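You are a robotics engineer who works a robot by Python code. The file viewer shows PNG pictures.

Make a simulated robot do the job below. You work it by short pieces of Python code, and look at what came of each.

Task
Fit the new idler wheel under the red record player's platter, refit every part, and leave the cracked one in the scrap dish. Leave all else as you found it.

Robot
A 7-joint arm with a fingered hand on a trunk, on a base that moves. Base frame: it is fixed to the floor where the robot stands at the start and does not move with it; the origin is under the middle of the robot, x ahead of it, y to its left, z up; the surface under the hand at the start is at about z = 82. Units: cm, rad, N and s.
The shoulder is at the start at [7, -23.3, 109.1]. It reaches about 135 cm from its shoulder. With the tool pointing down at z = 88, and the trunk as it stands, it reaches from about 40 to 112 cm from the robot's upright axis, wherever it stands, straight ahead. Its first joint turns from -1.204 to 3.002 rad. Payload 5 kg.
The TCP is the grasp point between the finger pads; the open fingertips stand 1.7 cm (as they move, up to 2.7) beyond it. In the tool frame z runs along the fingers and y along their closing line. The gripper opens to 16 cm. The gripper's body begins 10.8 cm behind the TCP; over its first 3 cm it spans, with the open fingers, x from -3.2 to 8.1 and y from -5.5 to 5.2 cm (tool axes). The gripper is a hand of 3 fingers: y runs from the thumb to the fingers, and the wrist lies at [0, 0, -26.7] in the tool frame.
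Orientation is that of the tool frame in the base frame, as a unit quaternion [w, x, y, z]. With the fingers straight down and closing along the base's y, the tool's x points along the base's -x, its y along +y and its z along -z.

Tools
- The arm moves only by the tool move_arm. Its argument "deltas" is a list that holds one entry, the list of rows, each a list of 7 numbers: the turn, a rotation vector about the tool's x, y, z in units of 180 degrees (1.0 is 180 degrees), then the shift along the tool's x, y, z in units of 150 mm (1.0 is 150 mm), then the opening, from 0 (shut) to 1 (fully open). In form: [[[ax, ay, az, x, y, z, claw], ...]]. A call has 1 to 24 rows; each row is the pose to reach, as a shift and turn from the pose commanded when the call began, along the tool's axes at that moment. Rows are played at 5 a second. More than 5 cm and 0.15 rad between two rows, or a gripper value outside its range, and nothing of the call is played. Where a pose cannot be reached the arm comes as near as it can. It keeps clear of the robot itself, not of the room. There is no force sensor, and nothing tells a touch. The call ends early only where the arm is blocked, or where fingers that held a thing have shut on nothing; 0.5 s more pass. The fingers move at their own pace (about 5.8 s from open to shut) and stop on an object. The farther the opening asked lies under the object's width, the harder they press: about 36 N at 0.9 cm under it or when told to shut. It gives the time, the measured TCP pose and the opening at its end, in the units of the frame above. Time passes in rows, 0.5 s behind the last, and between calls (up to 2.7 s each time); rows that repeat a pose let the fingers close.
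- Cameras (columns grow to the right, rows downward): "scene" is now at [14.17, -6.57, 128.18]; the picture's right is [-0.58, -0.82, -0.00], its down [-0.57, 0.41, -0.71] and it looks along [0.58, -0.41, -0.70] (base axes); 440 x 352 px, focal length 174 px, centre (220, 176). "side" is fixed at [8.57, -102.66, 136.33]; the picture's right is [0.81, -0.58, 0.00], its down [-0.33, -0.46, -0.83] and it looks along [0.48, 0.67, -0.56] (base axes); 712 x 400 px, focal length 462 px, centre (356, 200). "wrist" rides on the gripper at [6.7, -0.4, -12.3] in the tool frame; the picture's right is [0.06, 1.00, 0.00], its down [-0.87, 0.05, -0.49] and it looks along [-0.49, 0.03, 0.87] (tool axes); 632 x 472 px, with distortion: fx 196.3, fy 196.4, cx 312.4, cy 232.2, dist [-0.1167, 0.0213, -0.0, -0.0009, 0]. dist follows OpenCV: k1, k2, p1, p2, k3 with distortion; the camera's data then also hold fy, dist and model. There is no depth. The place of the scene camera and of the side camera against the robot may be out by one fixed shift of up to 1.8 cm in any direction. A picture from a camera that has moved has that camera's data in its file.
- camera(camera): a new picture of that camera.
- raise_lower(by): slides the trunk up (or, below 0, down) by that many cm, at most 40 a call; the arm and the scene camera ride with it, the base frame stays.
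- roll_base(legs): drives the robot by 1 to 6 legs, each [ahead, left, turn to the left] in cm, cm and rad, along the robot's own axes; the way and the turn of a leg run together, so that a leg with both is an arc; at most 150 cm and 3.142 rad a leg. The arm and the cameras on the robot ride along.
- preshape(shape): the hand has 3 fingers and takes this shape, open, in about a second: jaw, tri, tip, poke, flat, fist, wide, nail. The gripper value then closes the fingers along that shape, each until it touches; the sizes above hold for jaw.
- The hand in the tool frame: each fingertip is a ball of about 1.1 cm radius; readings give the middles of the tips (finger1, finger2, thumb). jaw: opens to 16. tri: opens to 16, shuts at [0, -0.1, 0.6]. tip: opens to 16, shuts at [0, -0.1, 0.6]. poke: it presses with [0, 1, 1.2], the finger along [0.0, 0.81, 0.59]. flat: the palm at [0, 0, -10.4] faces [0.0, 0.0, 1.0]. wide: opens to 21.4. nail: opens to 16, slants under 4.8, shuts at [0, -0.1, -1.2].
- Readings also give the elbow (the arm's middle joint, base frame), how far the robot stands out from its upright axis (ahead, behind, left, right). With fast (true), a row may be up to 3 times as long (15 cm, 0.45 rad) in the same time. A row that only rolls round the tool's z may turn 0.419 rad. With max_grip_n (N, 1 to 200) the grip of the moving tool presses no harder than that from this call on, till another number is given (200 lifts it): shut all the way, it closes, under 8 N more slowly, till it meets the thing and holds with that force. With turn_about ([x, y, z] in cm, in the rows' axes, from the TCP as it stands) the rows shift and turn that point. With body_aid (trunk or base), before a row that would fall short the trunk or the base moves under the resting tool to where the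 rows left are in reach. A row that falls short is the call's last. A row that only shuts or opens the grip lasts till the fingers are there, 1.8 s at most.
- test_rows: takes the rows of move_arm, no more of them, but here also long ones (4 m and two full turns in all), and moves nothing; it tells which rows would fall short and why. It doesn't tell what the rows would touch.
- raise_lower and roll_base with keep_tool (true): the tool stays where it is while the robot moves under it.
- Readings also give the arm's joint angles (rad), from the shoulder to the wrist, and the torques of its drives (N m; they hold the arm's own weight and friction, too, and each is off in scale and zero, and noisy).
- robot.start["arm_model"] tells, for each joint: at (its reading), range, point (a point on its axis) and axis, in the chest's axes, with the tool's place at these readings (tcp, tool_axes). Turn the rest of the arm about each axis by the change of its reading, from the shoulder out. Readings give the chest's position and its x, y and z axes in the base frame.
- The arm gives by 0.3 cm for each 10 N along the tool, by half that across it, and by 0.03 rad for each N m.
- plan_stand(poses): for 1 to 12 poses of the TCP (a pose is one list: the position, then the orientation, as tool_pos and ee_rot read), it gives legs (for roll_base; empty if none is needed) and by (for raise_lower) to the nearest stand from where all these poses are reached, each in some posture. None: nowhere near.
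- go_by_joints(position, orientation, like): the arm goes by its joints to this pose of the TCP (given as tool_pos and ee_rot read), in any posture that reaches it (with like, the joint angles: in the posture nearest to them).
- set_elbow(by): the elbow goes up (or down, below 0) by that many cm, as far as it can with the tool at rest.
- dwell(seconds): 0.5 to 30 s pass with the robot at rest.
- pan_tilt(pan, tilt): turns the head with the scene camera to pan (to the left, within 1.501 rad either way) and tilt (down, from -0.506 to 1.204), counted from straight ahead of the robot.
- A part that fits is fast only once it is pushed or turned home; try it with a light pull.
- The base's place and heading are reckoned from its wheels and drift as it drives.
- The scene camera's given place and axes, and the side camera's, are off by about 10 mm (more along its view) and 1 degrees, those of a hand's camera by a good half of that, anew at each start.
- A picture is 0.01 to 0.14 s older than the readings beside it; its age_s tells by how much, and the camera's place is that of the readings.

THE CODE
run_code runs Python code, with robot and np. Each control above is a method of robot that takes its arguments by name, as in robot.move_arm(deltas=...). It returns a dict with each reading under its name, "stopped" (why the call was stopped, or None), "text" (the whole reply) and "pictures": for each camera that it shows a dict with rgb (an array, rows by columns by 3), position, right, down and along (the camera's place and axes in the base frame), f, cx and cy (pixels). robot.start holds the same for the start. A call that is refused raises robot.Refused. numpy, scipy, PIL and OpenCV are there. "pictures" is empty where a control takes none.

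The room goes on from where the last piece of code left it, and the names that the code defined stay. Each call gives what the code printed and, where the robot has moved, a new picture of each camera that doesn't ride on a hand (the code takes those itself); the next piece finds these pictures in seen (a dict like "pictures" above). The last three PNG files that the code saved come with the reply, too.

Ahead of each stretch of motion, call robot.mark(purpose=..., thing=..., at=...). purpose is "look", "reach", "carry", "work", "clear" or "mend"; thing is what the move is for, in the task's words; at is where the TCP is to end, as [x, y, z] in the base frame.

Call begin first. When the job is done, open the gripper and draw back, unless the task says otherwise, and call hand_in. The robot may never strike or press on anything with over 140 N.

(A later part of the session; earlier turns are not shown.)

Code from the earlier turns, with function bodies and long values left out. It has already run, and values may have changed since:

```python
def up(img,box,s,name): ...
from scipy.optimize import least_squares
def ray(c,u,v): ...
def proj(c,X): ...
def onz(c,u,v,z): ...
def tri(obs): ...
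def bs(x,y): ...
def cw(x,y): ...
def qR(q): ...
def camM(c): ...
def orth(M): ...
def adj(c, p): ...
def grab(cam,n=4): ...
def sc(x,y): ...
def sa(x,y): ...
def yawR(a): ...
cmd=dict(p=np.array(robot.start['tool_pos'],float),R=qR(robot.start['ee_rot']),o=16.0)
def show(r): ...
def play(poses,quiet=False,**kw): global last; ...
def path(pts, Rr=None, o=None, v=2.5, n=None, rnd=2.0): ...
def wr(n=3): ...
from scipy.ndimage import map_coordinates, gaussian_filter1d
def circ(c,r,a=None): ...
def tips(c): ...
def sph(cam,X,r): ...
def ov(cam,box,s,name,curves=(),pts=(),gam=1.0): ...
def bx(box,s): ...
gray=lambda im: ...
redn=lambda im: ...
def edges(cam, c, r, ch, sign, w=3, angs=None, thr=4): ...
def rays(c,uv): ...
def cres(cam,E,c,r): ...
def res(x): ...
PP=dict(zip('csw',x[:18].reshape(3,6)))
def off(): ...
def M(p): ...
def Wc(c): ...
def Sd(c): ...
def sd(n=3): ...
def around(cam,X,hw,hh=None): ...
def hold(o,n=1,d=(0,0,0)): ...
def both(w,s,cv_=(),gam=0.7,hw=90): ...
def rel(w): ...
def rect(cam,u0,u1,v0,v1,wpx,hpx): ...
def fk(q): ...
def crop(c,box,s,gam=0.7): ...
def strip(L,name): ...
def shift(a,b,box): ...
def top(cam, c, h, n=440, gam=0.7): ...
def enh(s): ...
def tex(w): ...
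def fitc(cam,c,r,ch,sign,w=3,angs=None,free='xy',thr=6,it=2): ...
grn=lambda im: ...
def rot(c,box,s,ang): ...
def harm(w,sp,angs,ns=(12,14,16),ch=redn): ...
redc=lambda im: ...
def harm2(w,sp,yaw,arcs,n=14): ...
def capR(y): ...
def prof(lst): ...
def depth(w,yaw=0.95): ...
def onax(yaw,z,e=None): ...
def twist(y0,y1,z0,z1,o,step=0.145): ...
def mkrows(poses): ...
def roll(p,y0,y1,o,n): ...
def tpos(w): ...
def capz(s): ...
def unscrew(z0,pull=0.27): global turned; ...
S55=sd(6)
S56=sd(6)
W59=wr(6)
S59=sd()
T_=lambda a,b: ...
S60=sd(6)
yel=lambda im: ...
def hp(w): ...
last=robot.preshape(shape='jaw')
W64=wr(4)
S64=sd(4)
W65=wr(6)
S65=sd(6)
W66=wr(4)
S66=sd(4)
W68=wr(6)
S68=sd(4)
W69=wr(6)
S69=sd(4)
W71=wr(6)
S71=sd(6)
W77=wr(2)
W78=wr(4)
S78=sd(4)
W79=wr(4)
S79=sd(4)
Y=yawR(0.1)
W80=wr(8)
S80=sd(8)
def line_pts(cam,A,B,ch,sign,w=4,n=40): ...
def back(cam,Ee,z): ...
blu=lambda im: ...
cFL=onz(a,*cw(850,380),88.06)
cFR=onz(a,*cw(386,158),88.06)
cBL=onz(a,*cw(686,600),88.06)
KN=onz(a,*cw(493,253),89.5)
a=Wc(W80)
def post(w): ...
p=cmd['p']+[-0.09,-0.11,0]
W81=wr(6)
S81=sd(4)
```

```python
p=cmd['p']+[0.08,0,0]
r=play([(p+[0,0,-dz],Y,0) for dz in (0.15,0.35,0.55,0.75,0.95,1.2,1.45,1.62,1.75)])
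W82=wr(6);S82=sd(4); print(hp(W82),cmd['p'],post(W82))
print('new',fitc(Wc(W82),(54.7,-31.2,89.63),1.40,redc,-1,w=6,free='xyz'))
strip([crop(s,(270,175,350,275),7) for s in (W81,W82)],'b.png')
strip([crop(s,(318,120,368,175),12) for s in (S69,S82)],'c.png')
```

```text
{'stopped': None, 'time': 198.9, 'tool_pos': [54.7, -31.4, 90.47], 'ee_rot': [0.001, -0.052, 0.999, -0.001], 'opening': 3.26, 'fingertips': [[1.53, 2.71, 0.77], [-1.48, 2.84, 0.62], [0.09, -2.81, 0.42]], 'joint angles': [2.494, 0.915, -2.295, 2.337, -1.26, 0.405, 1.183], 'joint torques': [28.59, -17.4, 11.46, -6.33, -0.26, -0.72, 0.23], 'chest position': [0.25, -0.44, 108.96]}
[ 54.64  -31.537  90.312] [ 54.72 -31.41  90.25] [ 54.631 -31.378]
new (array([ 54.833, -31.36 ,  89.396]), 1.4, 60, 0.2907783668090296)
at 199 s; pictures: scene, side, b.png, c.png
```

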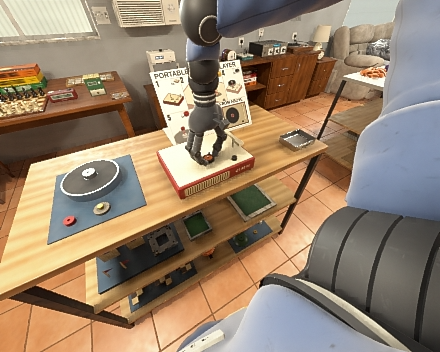

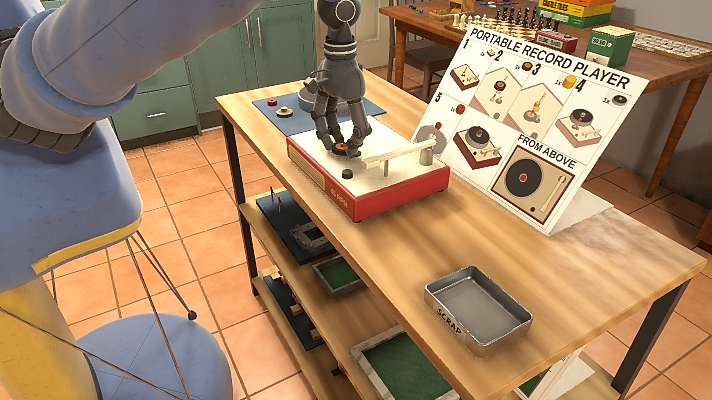

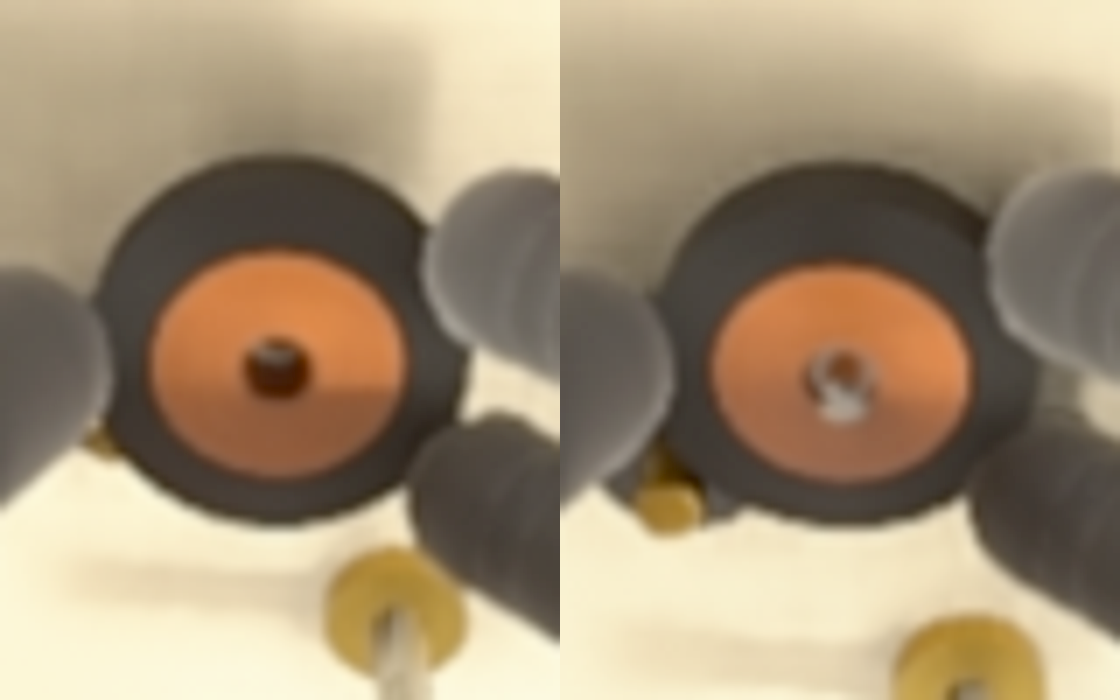

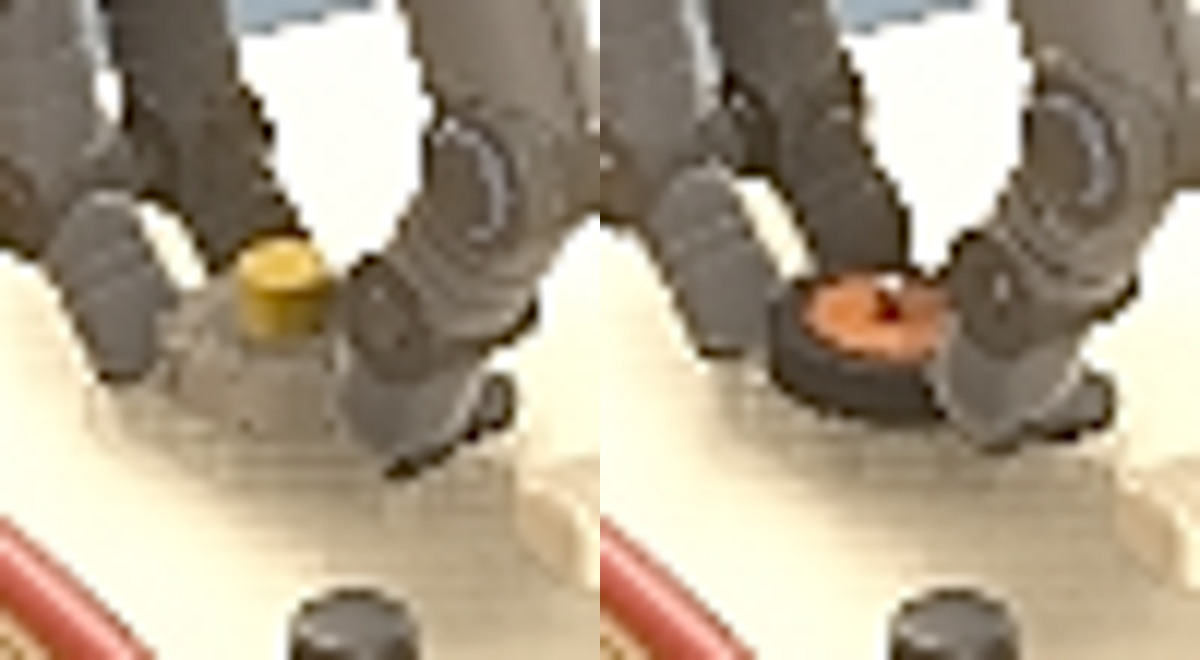

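```python
robot.mark(purpose='clear',thing='new idler wheel',at=[54.7,-31.4,94])
r=play(hold(5.0,1))
W83=wr(8);S83=sd(6); print(hp(W83),cmd['p'],post(W83))
print('new',fitc(Wc(W83),(54.7,-31.2,89.63),1.40,redc,-1,w=6,free='xyz'))
def fit5(cam,c,r,ch,sign,w=3,angs=None,thr=6):
    c,r,_,_=fitc(cam,c,r,ch,sign,w=w,angs=angs,free='xyz',thr=thr); Ee=edges(cam,c,r,ch,sign,w=3,angs=angs,thr=thr); d=rays(cam,Ee)
    def f(x):
        n=np.array([-x[3],-x[4],1]); t=((x[:3]-cam['position'])@n)/(d@n); return np.linalg.norm(cam['position']+d*t[:,None]-x[:3],axis=1)-r
    s=least_squares(f,np.r_[c,0,0],loss='cauchy',f_scale=0.03); return s.x,len(Ee),float(np.median(abs(s.fun)))
for w,z in ((W81,91.3),(W82,89.6),(W83,89.6)): print(fit5(Wc(w),(54.7,-31.25,z),1.40,redc,-1,w=6))
strip([crop(s,(270,175,350,275),7) for s in (W82,W83)],'b.png')
strip([crop(s,(318,120,368,175),12) for s in (S68,S83)],'c.png')
```

```text
{'stopped': None, 'time': 200.1, 'tool_pos': [54.68, -31.5, 90.28], 'ee_rot': [0.0, -0.051, 0.999, -0.001], 'opening': 4.94, 'fingertips': [[1.52, 3.71, 0.7], [-1.48, 3.57, 0.69], [-0.01, -3.69, 0.44]], 'joint angles': [2.492, 0.913, -2.295, 2.337, -1.26, 0.403, 1.185], 'joint torques': [30.86, -19.72, 14.61, -6.63, 0.17, -0.03, 0.14], 'chest position': [0.3, -0.48, 108.95]}
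[ 54.638 -31.521  90.309] [ 54.72 -31.41  90.25] [ 54.753 -31.228]
new (array([ 54.65 , -31.298,  89.781]), 1.4, 60, 0.06908302309064523)
(array([ 54.686, -31.212,  91.27 ,   0.01 ,  -0.008]), 60, 0.004659146586639684)
(array([ 54.669, -31.393,  89.717,  -0.089,   0.035]), 60, 0.004943720643784011)
(array([ 54.64 , -31.3  ,  89.803,  -0.006,   0.001]), 60, 0.005489279911267908)
at 200 s; pictures: scene, side, b.png, c.png
```

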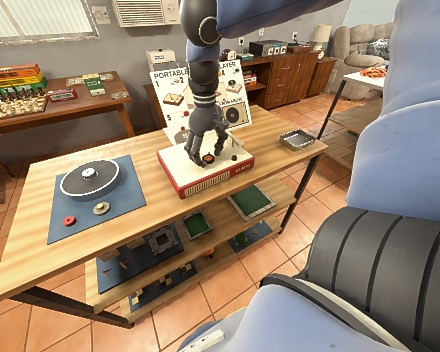

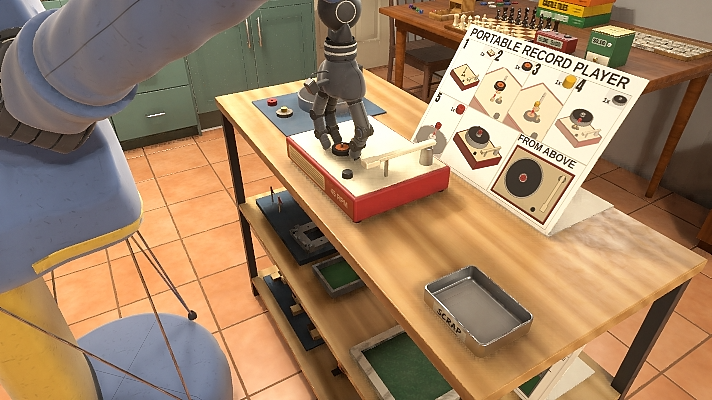

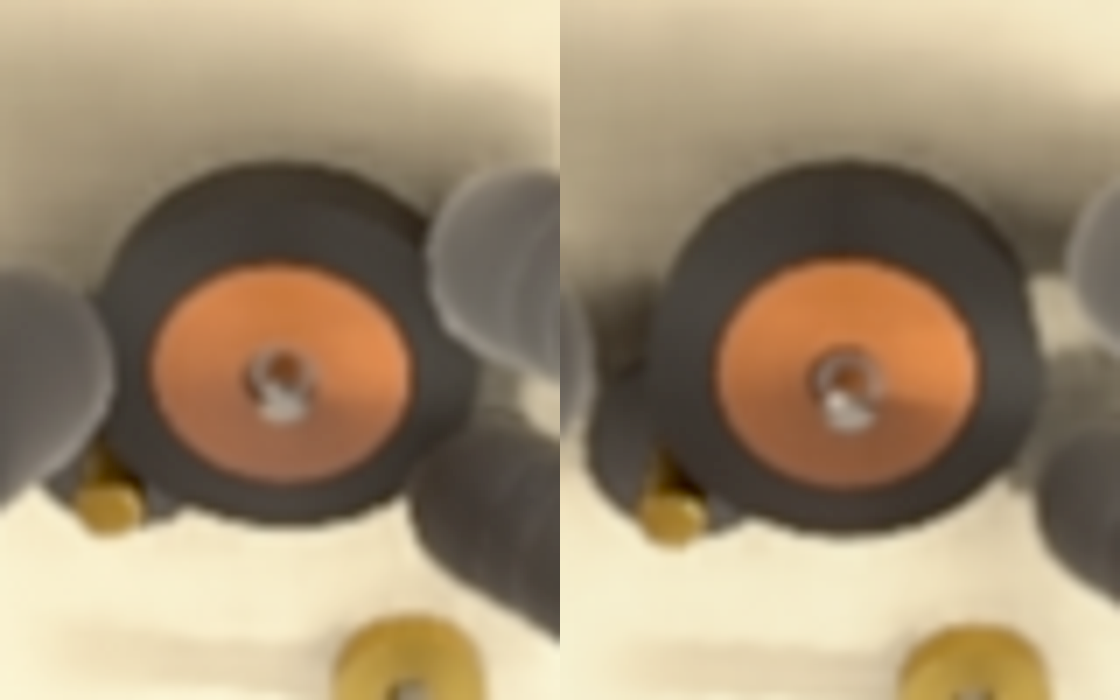

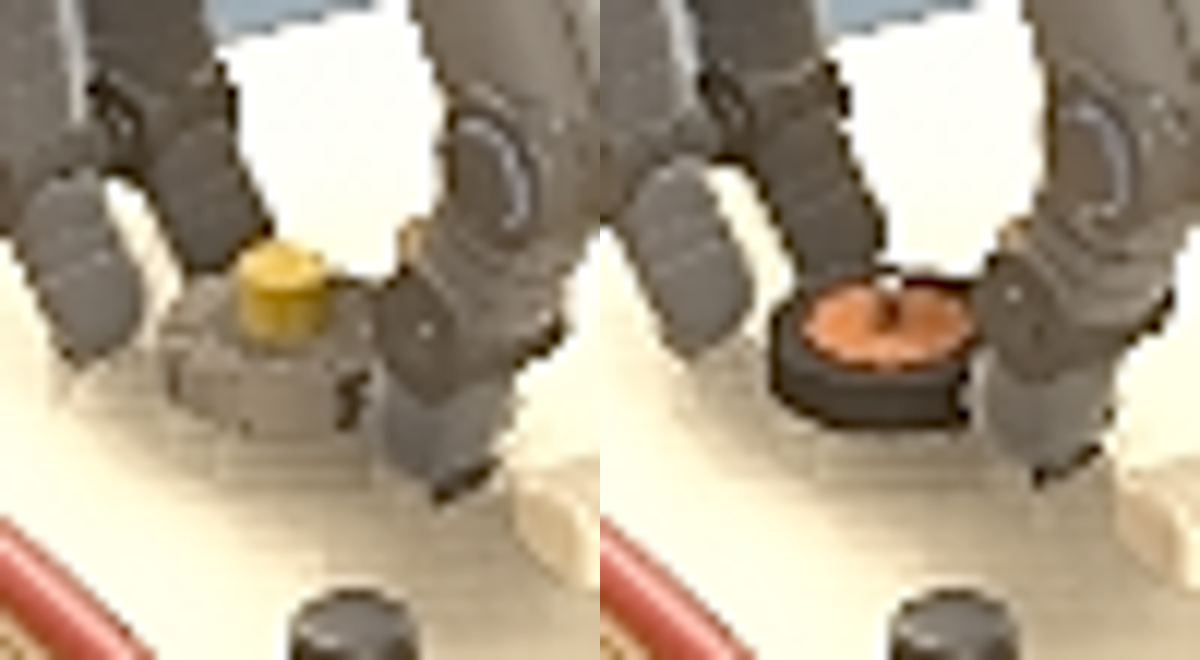

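```python
OC=np.array([59.52,4.05,0])
robot.mark(purpose='reach',thing='yellow cap',at=list(OC+[0,-0.35,85.5]))
r=play(path([(54.72,-31.4,94.0)],Y,5.0,n=4))
W84=wr(8);S84=sd(4)
r=play(path([(54.6,-17,94.2),OC+[0,-0.35,91],OC+[0,0,86.4]-Y.apply([0,0.35,0])],Y,2.0,n=18,rnd=4),max_grip_n=5)
W85=wr(6);S85=sd(8); print(hp(W85),cmd['p'])
a=Wc(W85); f=fitc(a,OC+[0,0,84.82],0.79,gray,-1,w=5,free='xyr'); print(f,Y.inv().apply(f[0]-hp(W85)))
print(fitc(a,OC+[0,0,83.7],2.2,redc,-1,w=4,angs=np.r_[np.arange(-50,20,4),np.arange(250,275,4),np.arange(80,100,4)],free='xyz'))
strip([crop(s,(270,175,350,275),6) for s in (W65,W84,W85)],'b.png')
strip([crop(s,(322,130,368,170),14) for s in (S56,S85)],'c.png')
```

```text
{'stopped': None, 'time': 201.4, 'tool_pos': [54.84, -31.42, 93.95], 'ee_rot': [0.0, -0.051, 0.999, -0.001], 'opening': 5.02, 'fingertips': [[1.55, 3.62, 0.59], [-1.48, 3.57, 0.69], [-0.01, -3.69, 0.44]], 'joint angles': [2.55, 0.904, -2.283, 2.318, -1.288, 0.475, 1.168], 'joint torques': [29.34, -19.94, 14.88, -8.44, 0.35, -0.14, 0.05], 'chest position': [0.35, -0.51, 109.04]}
{'stopped': None, 'time': 205.4, 'tool_pos': [59.45, 3.81, 86.25], 'ee_rot': [0.0, -0.051, 0.999, -0.001], 'opening': 1.89, 'fingertips': [[1.48, 2.06, 0.66], [-1.56, 2.02, 0.67], [-0.02, -2.27, 0.5]], 'joint angles': [2.22, 0.26, -2.039, 2.105, -1.023, 0.398, 1.702], 'joint torques': [44.09, 3.2, 15.24, -7.14, 0.24, -0.31, 0.24], 'chest position': [0.49, -0.23, 108.96]}
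[59.458  3.809 86.489] [59.555  3.702 86.4  ]
(array([59.601,  4.254, 84.82 ]), np.float64(0.7920724703386778), 60, 0.10370936007074139) [-0.187  0.428  1.669]
(array([61.818,  3.984, 79.061]), 2.2, 10, 0.146793283658393)
at 205 s; pictures: scene, side, b.png, c.png
```

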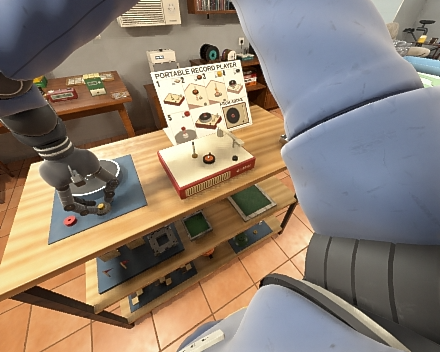

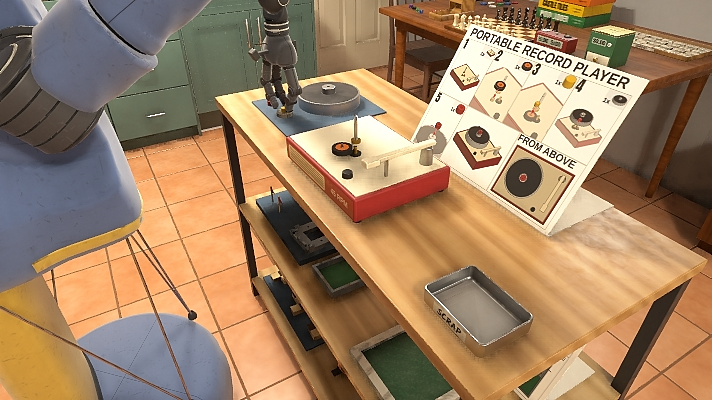

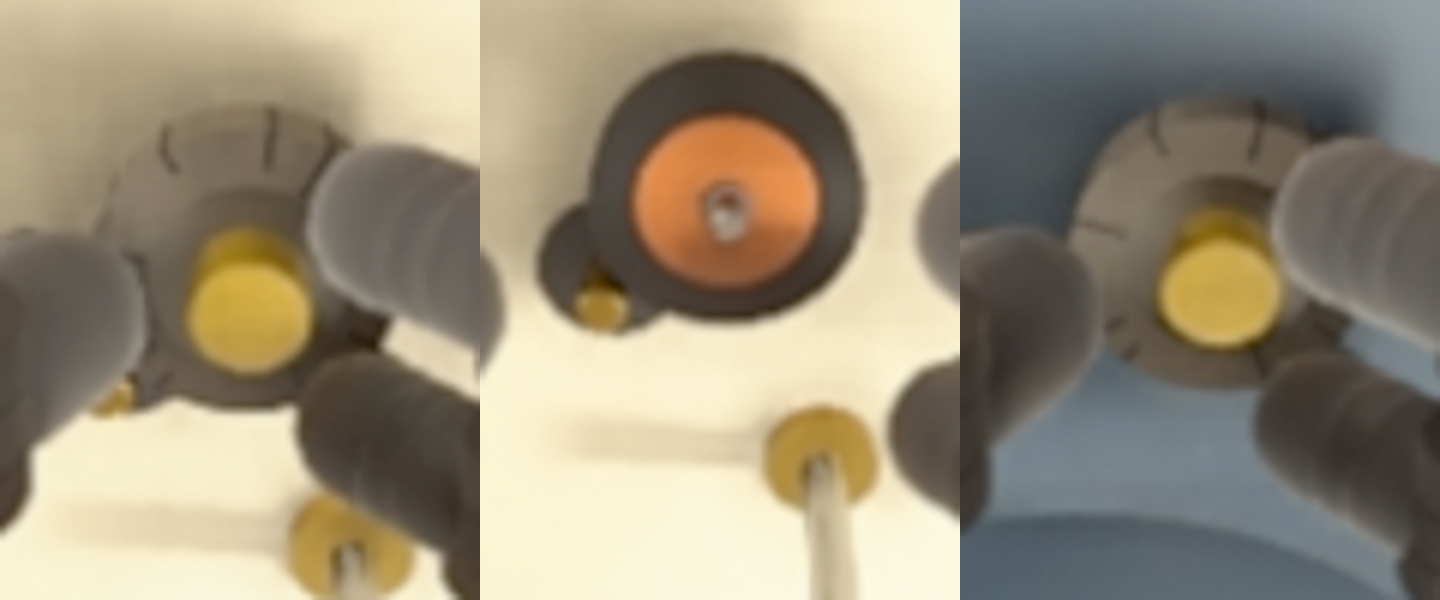

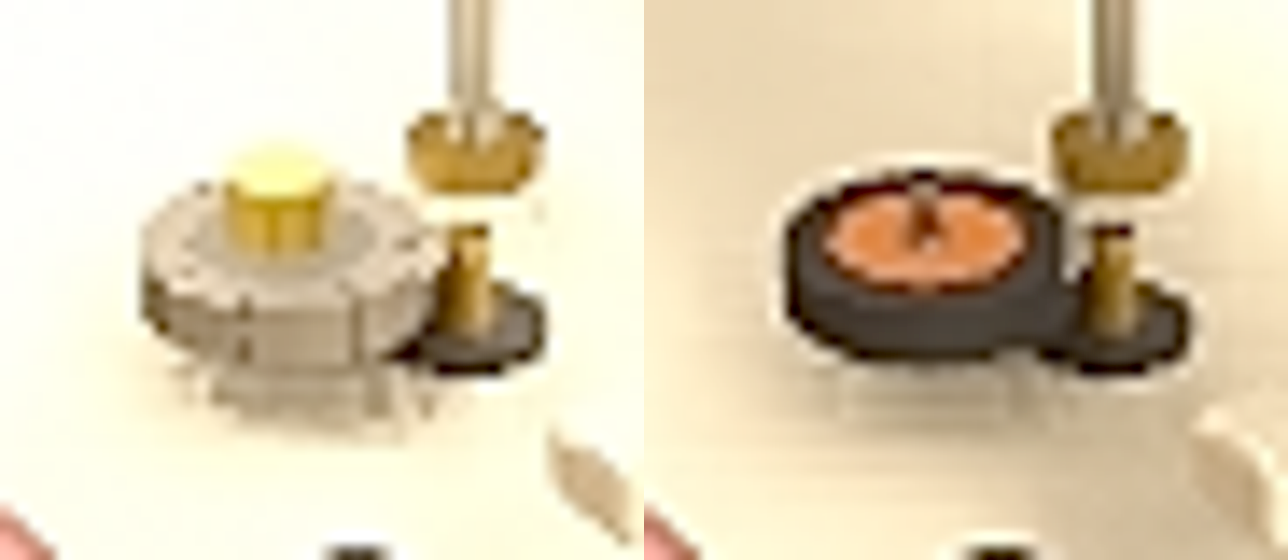

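```python
for nm,s in [('55',S55),('56',S56),('59',S59),('60',S60),('64',S64),('65',S65),('68',S68),('83',S83),('84',S84),('85',S85)]:
    print(nm,np.round(gray(s['rgb'])[150:160,339:345].mean(1)).astype(int),np.round(gray(s['rgb'])[140:148,335:337].mean(1)).astype(int))
for w in (W83,W84): print(fit5(Wc(w),(54.7,-31.25,89.7),1.405,redc,-1,w=6),hp(w),w['cmd']['p'],post(w))
print(fitc(Sd(S85),(54.7,-31.2,89.65),1.405,redc,-1,w=2,free='xyr'))
strip([crop(s,(322,130,368,170),14) for s in (S64,S84)],'c.png')
strip([crop(W83,(295,215,327,247),20,1),crop(W84,(295,193,327,225),20,1)],'b.png')
```

```text
55 [ 99  81 115 115 108 109 101 123 117 132] [252 252 254 106  95  90  68  46]
56 [173 165 112 129 122 121 119 142 130 144] [254 254 254 175 202 190 179 155]
59 [116 101 112 117 110 107 114 141 135 151] [254 254 255 115 111 109  93  73]
60 [107  87 113 115 108 109 101 123 118 134] [253 253 254 114 113 104  89  67]
64 [113  96 120 123 116 117 105 129 124 141] [252 252 253 141 151 138 125 101]
65 [ 79  67 114 112 106 107  98 115 106 126] [188 197 233  79  97 103  99  88]
68 [104  96  97  97  97  98  91 110 104 124] [ 51  45  29 135 123 110  88  92]
83 [ 50  55  31  35  34  23  89 112 103 123] [ 52  49  45  61  45  85 111 143]
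84 [ 52  56  40  43  42  29  96 127 117 134] [253 253 254 132  45 102 133 160]
85 [ 42  45  36  38  37  23 102 134 126 146] [203 206 236  83  20  77 108 141]
(array([ 54.665, -31.296,  89.757,  -0.006,   0.002]), 60, 0.005086574833916391) [ 54.638 -31.521  90.309] [ 54.72 -31.41  90.25] [ 54.753 -31.228]
(array([ 54.613, -31.287,  89.817,  -0.01 ,  -0.013]), 60, 0.00487375195389117) [ 54.708 -31.461  94.009] [ 54.72 -31.4   94.  ] [ 54.716 -31.214]
(array([ 54.766, -31.147,  89.65 ]), np.float64(1.405920722668226), 60, 0.09603114513132527)
at 205 s; pictures: c.png, b.png
```

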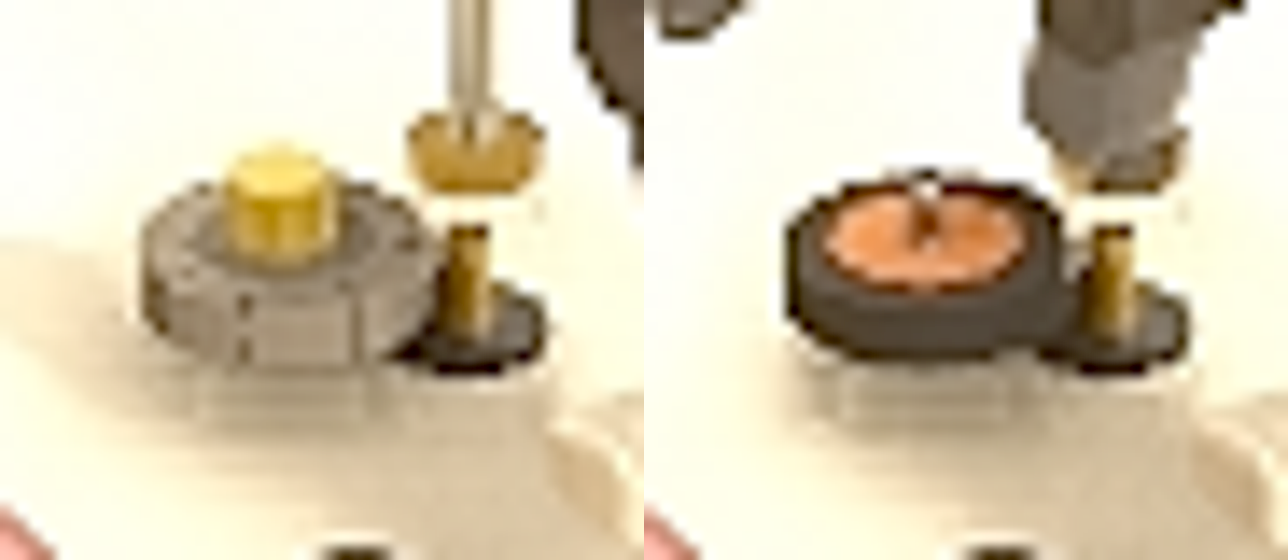

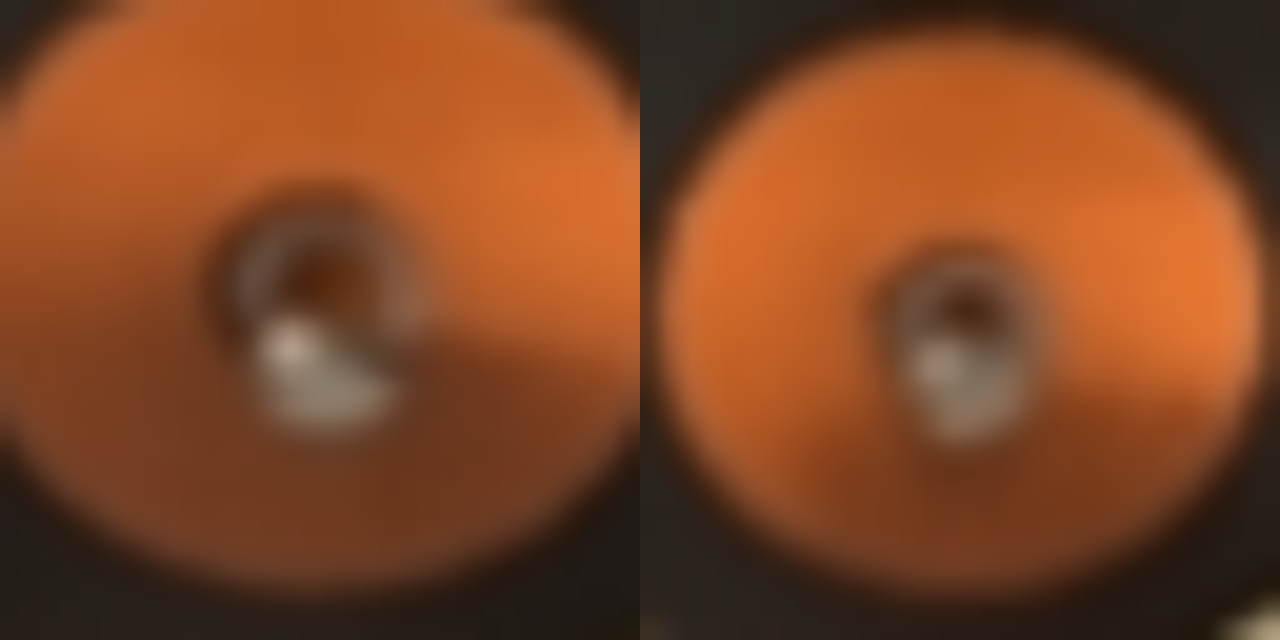

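```python
p=cmd['p']*[1,1,0]+[0.14,0.07,85.65]
r=play([(p+[0,0,0.4],Y,1.7),(p,Y,1.3),(p-[0,0,0.17],Y,1.3)],max_grip_n=5)
W86=wr(4); print(hp(W86),cmd['p'])
r=play(hold(0,1),max_grip_n=5)
W87=wr(4);S87=sd(4); print(hp(W87),cmd['p'])
robot.mark(purpose='carry',thing='yellow cap, to the idler post',at=[54.75,-31.6,91.5])
r=play([(cmd['p']+[0,0,dz],Y,0) for dz in (0.25,0.7,1.3,1.8)])
W88=wr(4);S88=sd(4)
strip([crop(s,(280,195,340,260),8) for s in (W86,W87,W88)],'b.png')
strip([crop(s,(262,85,307,125),14) for s in (S87,S88)],'c.png')
```

```text
{'stopped': None, 'time': 206.4, 'tool_pos': [59.63, 3.73, 85.55], 'ee_rot': [0.0, -0.052, 0.999, -0.001], 'opening': 1.42, 'fingertips': [[1.53, 1.72, 0.55], [-1.51, 1.7, 0.57], [0.03, -1.87, 0.36]], 'joint angles': [2.208, 0.258, -2.044, 2.101, -1.021, 0.382, 1.7], 'joint torques': [43.78, 1.71, 13.22, -7.46, 0.09, 0.03, 0.3], 'chest position': [0.47, -0.23, 108.96]}
[59.555  3.862 85.409] [59.695  3.772 85.48 ]
{'stopped': None, 'time': 207.6, 'tool_pos': [59.65, 3.68, 85.55], 'ee_rot': [0.0, -0.051, 0.999, -0.001], 'opening': 0.23, 'fingertips': [[1.52, 0.89, 0.58], [-1.45, 1.08, 0.58], [0.02, -1.31, 0.43]], 'joint angles': [2.208, 0.258, -2.044, 2.101, -1.021, 0.384, 1.698], 'joint torques': [44.83, 2.65, 14.03, -6.53, 0.45, -0.24, 0.25], 'chest position': [0.47, -0.24, 108.95]}
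[59.578  3.809 85.399] [59.695  3.772 85.48 ]
{'stopped': None, 'time': 209.0, 'tool_pos': [59.68, 3.81, 87.27], 'ee_rot': [0.0, -0.052, 0.999, -0.002], 'opening': 0.22, 'fingertips': [[1.52, 0.89, 0.58], [-1.45, 1.08, 0.58], [-0.01, -1.28, 0.54]], 'joint angles': [2.227, 0.265, -2.026, 2.098, -1.035, 0.412, 1.693], 'joint torques': [43.88, 2.88, 13.77, -7.91, 0.18, 0.02, 0.25], 'chest position': [0.48, -0.23, 108.95]}
at 209 s; pictures: scene, side, b.png, c.png
```

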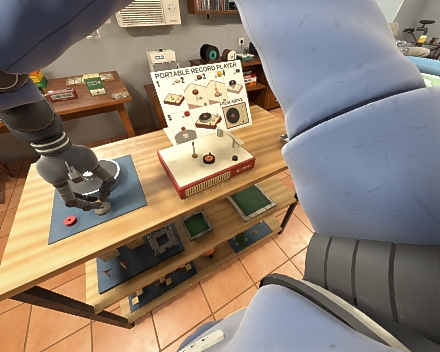

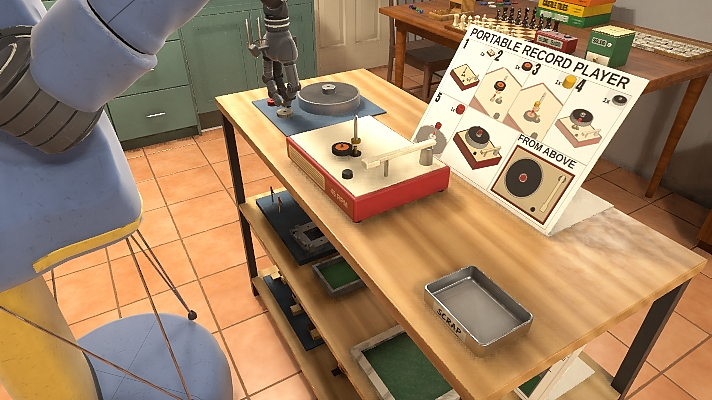

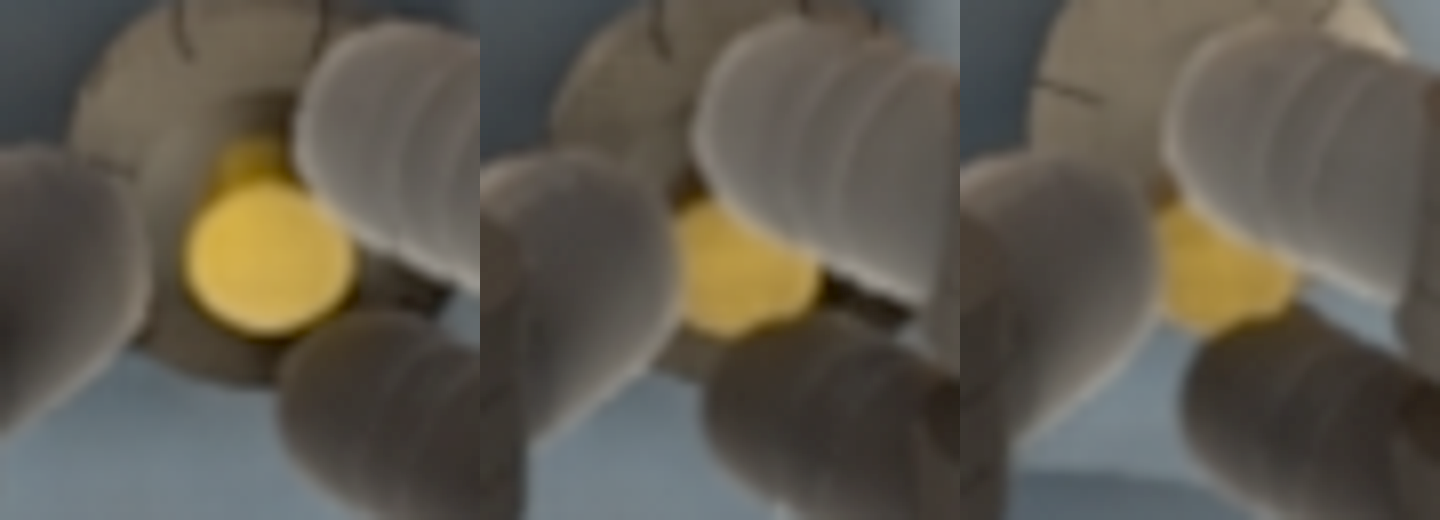

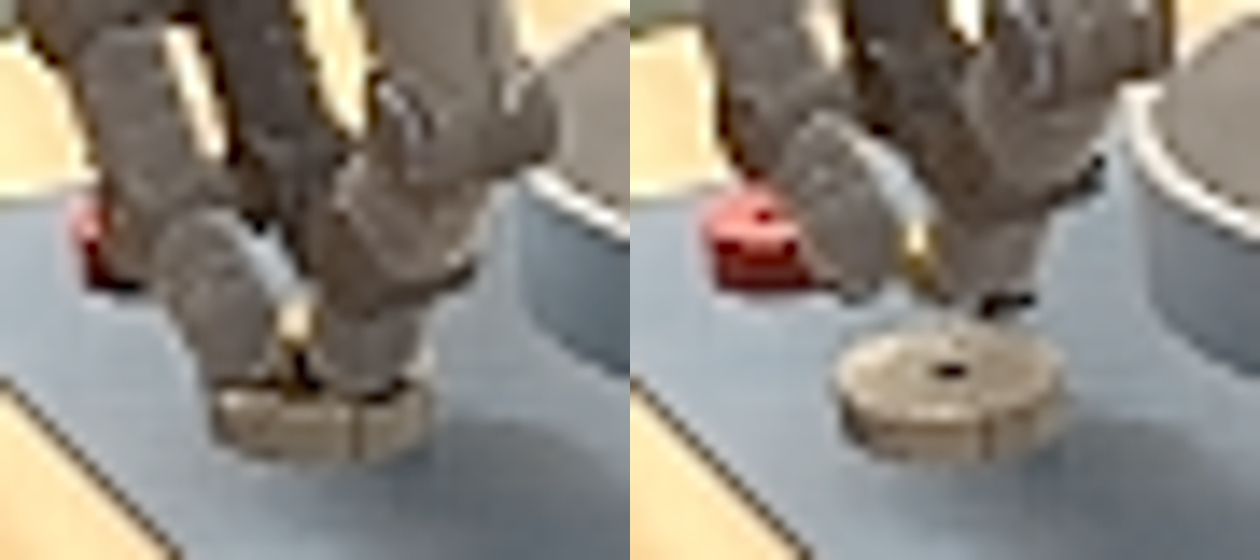

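```python
g=np.array([54.70,-31.22,92.55])-Y.apply([0,0.28,0])
r=play(path([(59,2,93.5),(54.6,-17,94.2),g+[0,0,1.4],g],Y,0,n=22,rnd=3))
W89=wr(8);S89=sd(8); print(hp(W89),cmd['p'],post(W89))
strip([crop(s,(275,185,350,265),9) for s in (W66,W89)],'b.png')
strip([crop(s,(318,120,368,165),13) for s in (S66,S89)],'c.png')
```

```text
{'stopped': None, 'time': 213.9, 'tool_pos': [54.71, -31.54, 92.51], 'ee_rot': [0.0, -0.051, 0.999, -0.001], 'opening': 0.04, 'fingertips': [[1.53, 0.76, 0.47], [-1.5, 0.68, 0.44], [0.02, -0.88, 0.29]], 'joint angles': [2.527, 0.909, -2.29, 2.325, -1.276, 0.447, 1.173], 'joint torques': [32.15, -17.93, 13.69, -6.87, 0.2, -0.18, 0.18], 'chest position': [0.42, -0.37, 109.01]}
[ 54.708 -31.451  92.559] [ 54.728 -31.499  92.55 ] [ 54.718 -31.137]
at 214 s; pictures: scene, side, b.png, c.png
```

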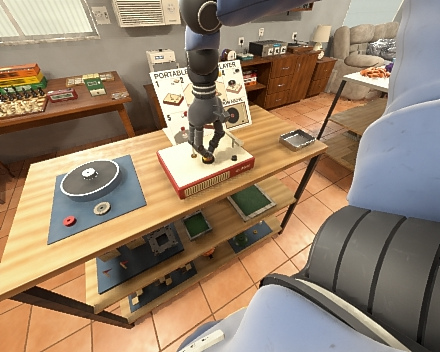

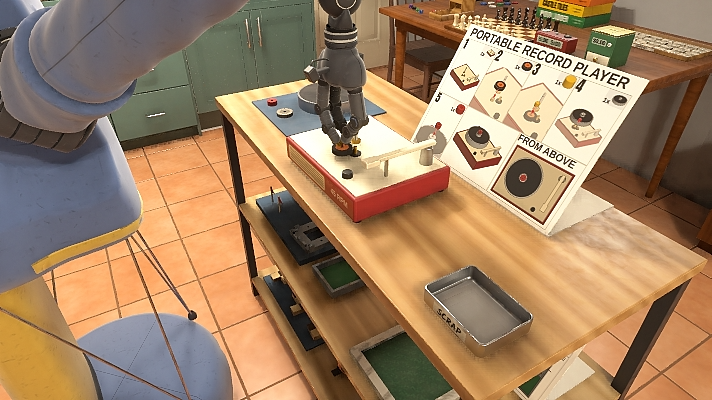

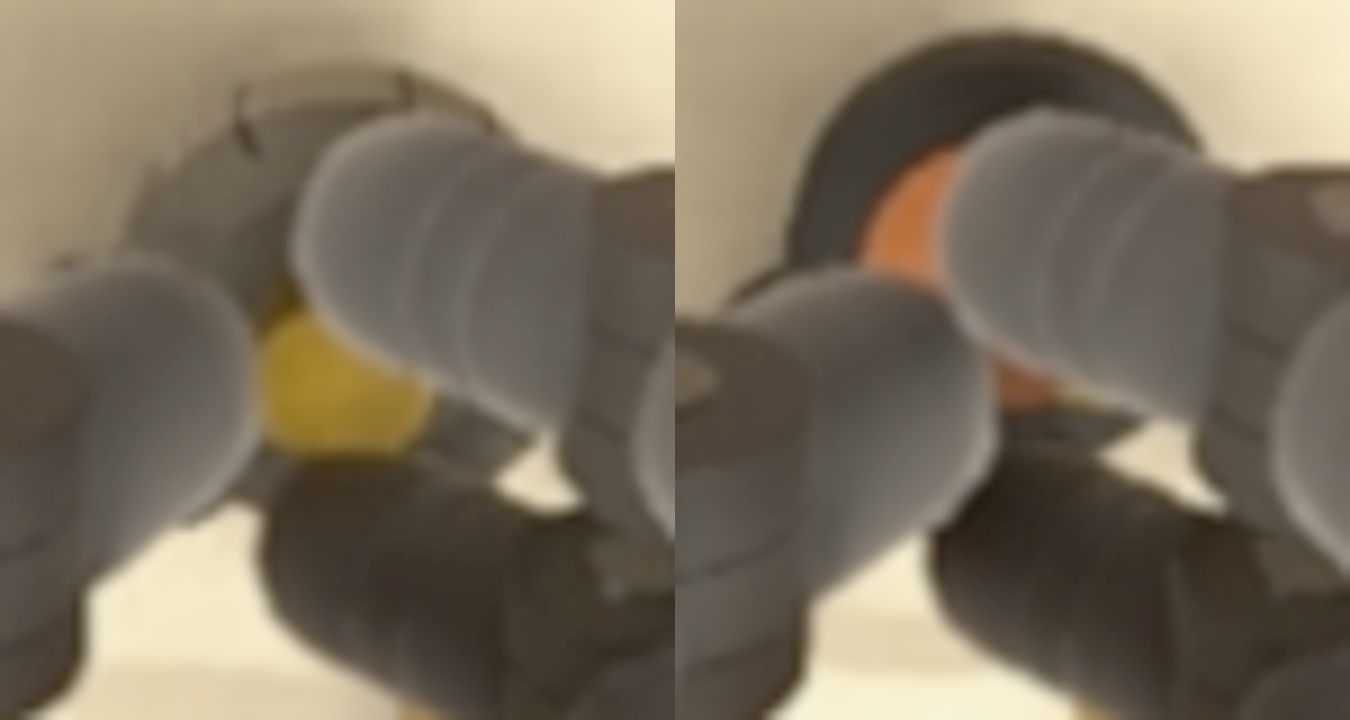

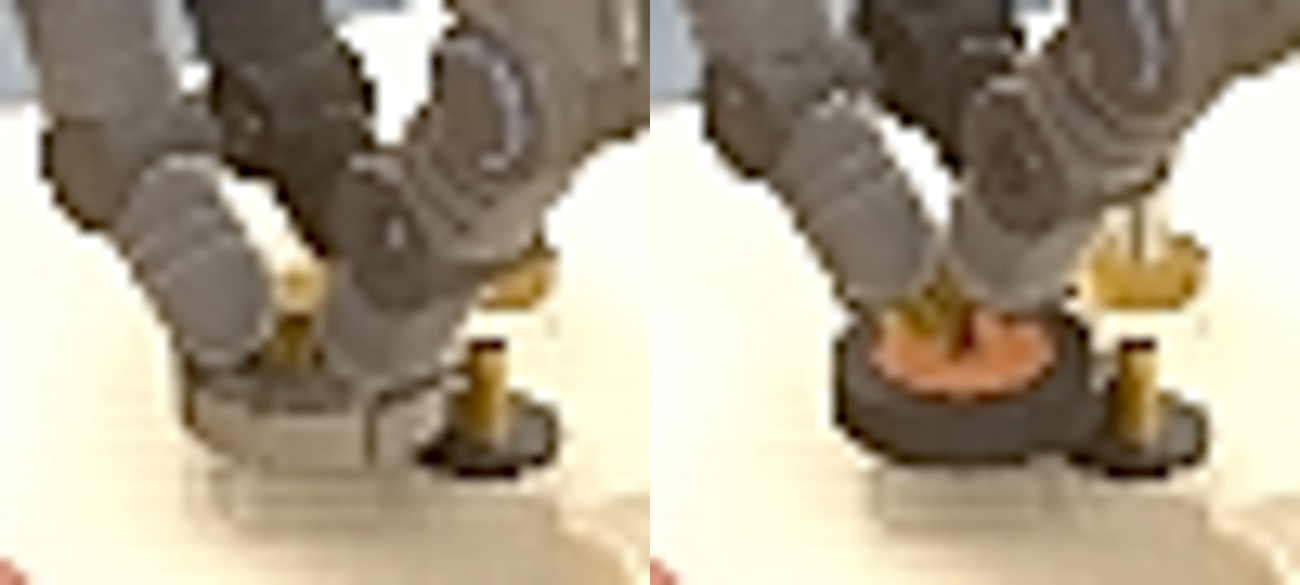

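```python
C3=grab('scene',8); S90=sd(12); W90=wr(12)
strip([crop(S90,(328,132,354,156),30,0.8),crop(C3,(196,145,220,169),30,0.7)],'a.png')
strip([crop(W90,(295,205,340,245),24,0.55)],'b.png')
print(proj(adj(C3,PP['c']),np.array([[54.7,-31.2,90.4],[54.7,-31.2,89.63]])),proj(Sd(S90),np.array([[54.7,-31.2,90.4],[54.7,-31.2,89.63]])))
I=S90['rgb'].astype(float); m=(I[...,1]-I[...,2])/(I[...,0]+10)
print(np.arange(334,347)); 
for v in range(137,149): print(v,np.round(m[v,334:347]*100).astype(int))
```

```text
[[207.826 156.21 ]
 [207.941 157.982]] [[341.46  143.443]
 [341.535 146.761]]
[334 335 336 337 338 339 340 341 342 343 344 345 346]
137 [11 10 12 11 14 15  8 18 15 13 13 19 18]
138 [12 11 10 11 12 12 11 17 15 13 14 14 13]
139 [13 12 11 12 13 12 16 16 15 13 14 14 14]
140 [14 13 12 12 15 17 27 18 17 16 15 15 14]
141 [15 13 13 15 17 23 41 28 19 15 16 16 15]
142 [13 15 17 22 25 46 43 41 22 15 16 15 13]
143 [23 23 33 46 45 43 51 44 41 25 18 15 16]
144 [30 28 25 44 48 47 44 40 31 20 23 33 27]
145 [22 35 27 35 49 48 37 36 18 21 21 26 21]
146 [20 24 23 29 32 31 27 36 11 25 25 26 26]
147 [19 17 20 26 26 26 28 33 26 26 25 27 26]
148 [17 24 17 21 25 26 25 24 24 25 25 24 22]
at 214 s; pictures: a.png, b.png
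```

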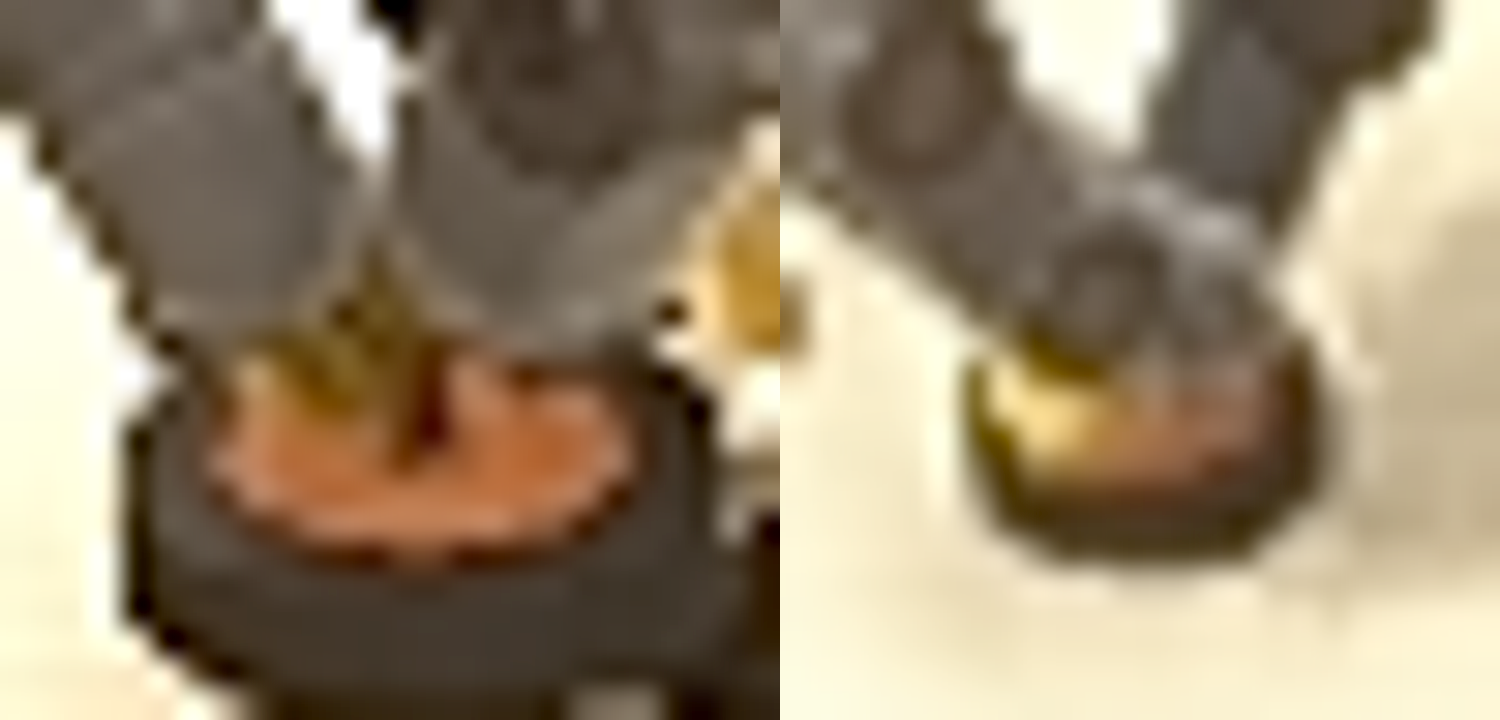

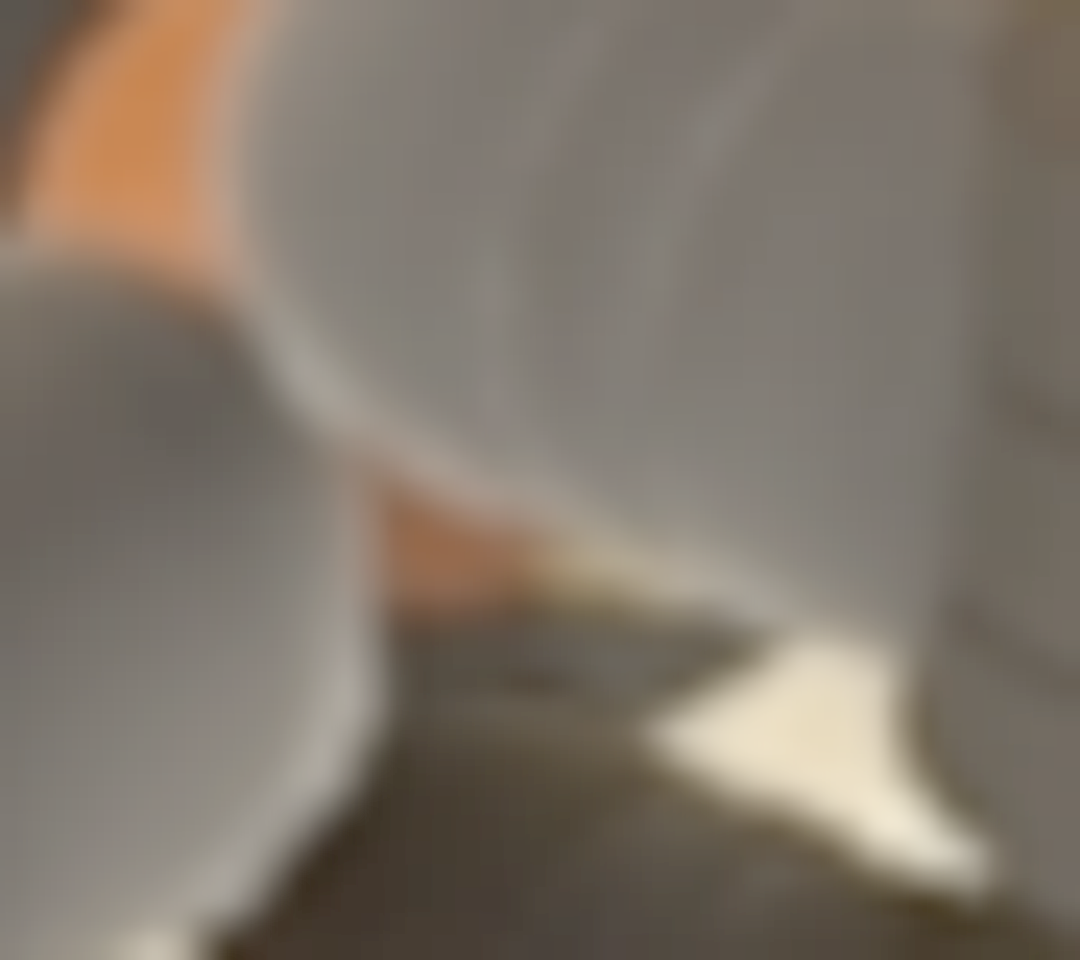

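```python
w=wr(6); s=sd(6)
print(cmd, last.get('text','')[:1500])
from PIL import Image
Image.fromarray(np.clip(w['rgb'],0,255).astype(np.uint8)).resize((1264,944),Image.LANCZOS).save('w_full.png')
import inspect
```

```text
{'p': array([ 54.728, -31.499,  92.55 ]), 'R': Rotation.from_matrix(array([[-0.995, -0.1  ,  0.   ],
                            [-0.1  ,  0.995,  0.   ],
                            [-0.   ,  0.   , -1.   ]])), 'o': 0} time: 213.9
tool_pos: [54.71, -31.54, 92.51]
ee_rot: [0.0, -0.051, 0.999, -0.001]
opening: 0.04
shape: jaw
fingertips: [[1.53, 0.76, 0.47], [-1.5, 0.68, 0.44], [0.02, -0.88, 0.29]]
joint angles: [2.527, 0.909, -2.29, 2.325, -1.276, 0.447, 1.173]
joint torques: [32.15, -17.93, 13.69, -6.87, 0.2, -0.18, 0.18]
elbow: [30.18, -66.09, 137.45]
joints allow a turn about the tool's z of: [1.745, -4.189]
trunk travel left (down, up): [-48.1, 45.9]
robot x, y, heading: [-0.19, 0.31, 0.005]
stands out: [60.6, 28.0, 28.0, 76.0]
chest position: [0.42, -0.37, 109.01]
chest axes: [[1.0, -0.0001, -0.0032], [0.0001, 1.0, 0.0046], [0.0032, -0.0046, 1.0]]
head pan, tilt: [-0.616, 0.771]
at 214 s; pictures: w_full.png
```

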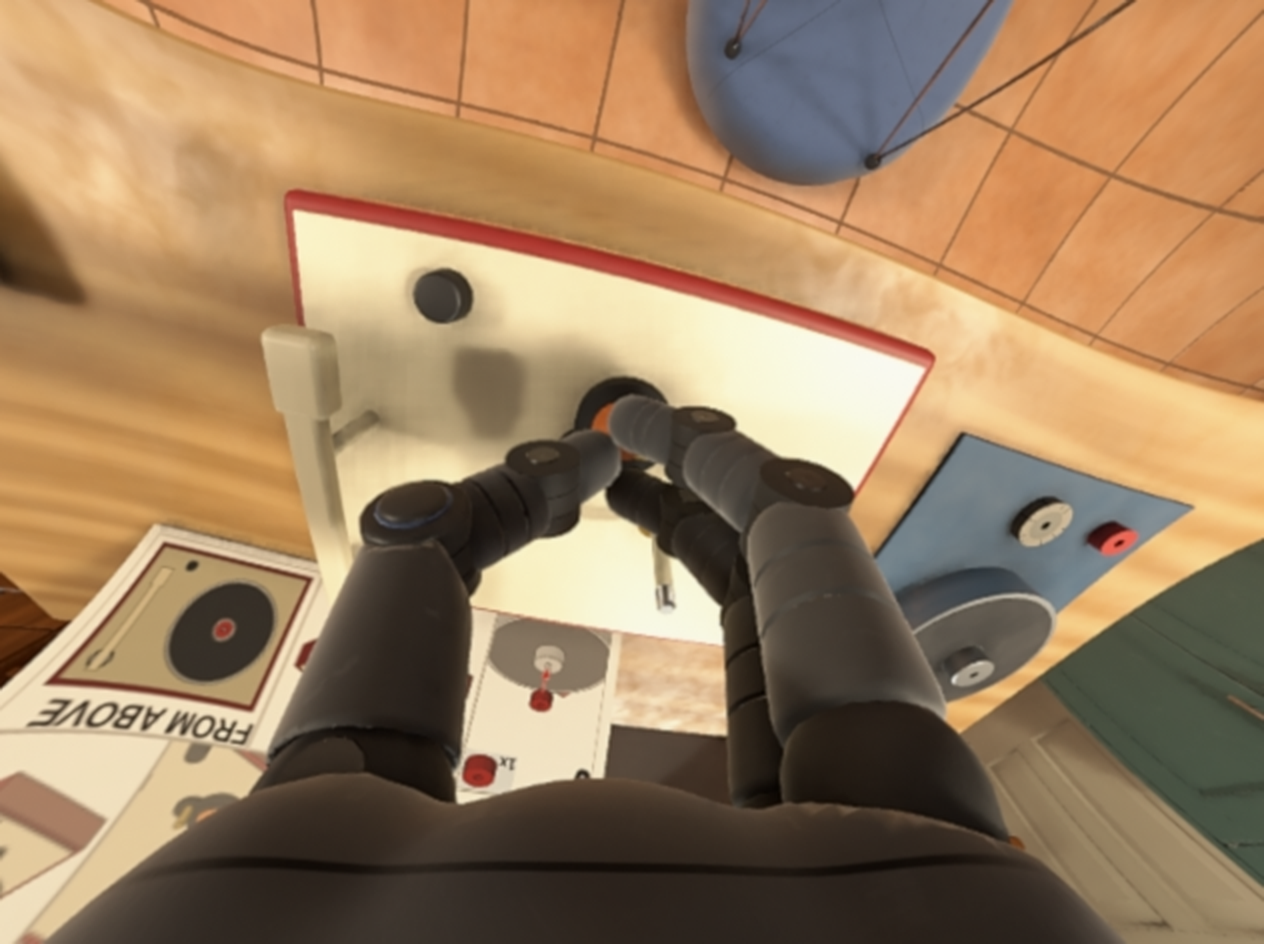

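```python
c=grab('scene',8)
a=Sd(s); box=around(a,np.array([54.7,-31,90.5]),30,24); print(box)
A=crop(s,box,16,0.8)
b=adj(c,PP['c']); box2=around(b,np.array([54.7,-31,90.5]),20,16); B=crop(c,box2,24,0.8)
Image.fromarray(A).save('a.png'); Image.fromarray(B).save('b.png')
Image.fromarray(crop(w,(270,170,370,270),10,0.6)).save('c.png')
```

```text
(310, 118, 370, 166)
at 214 s; pictures: a.png, b.png, c.png
```

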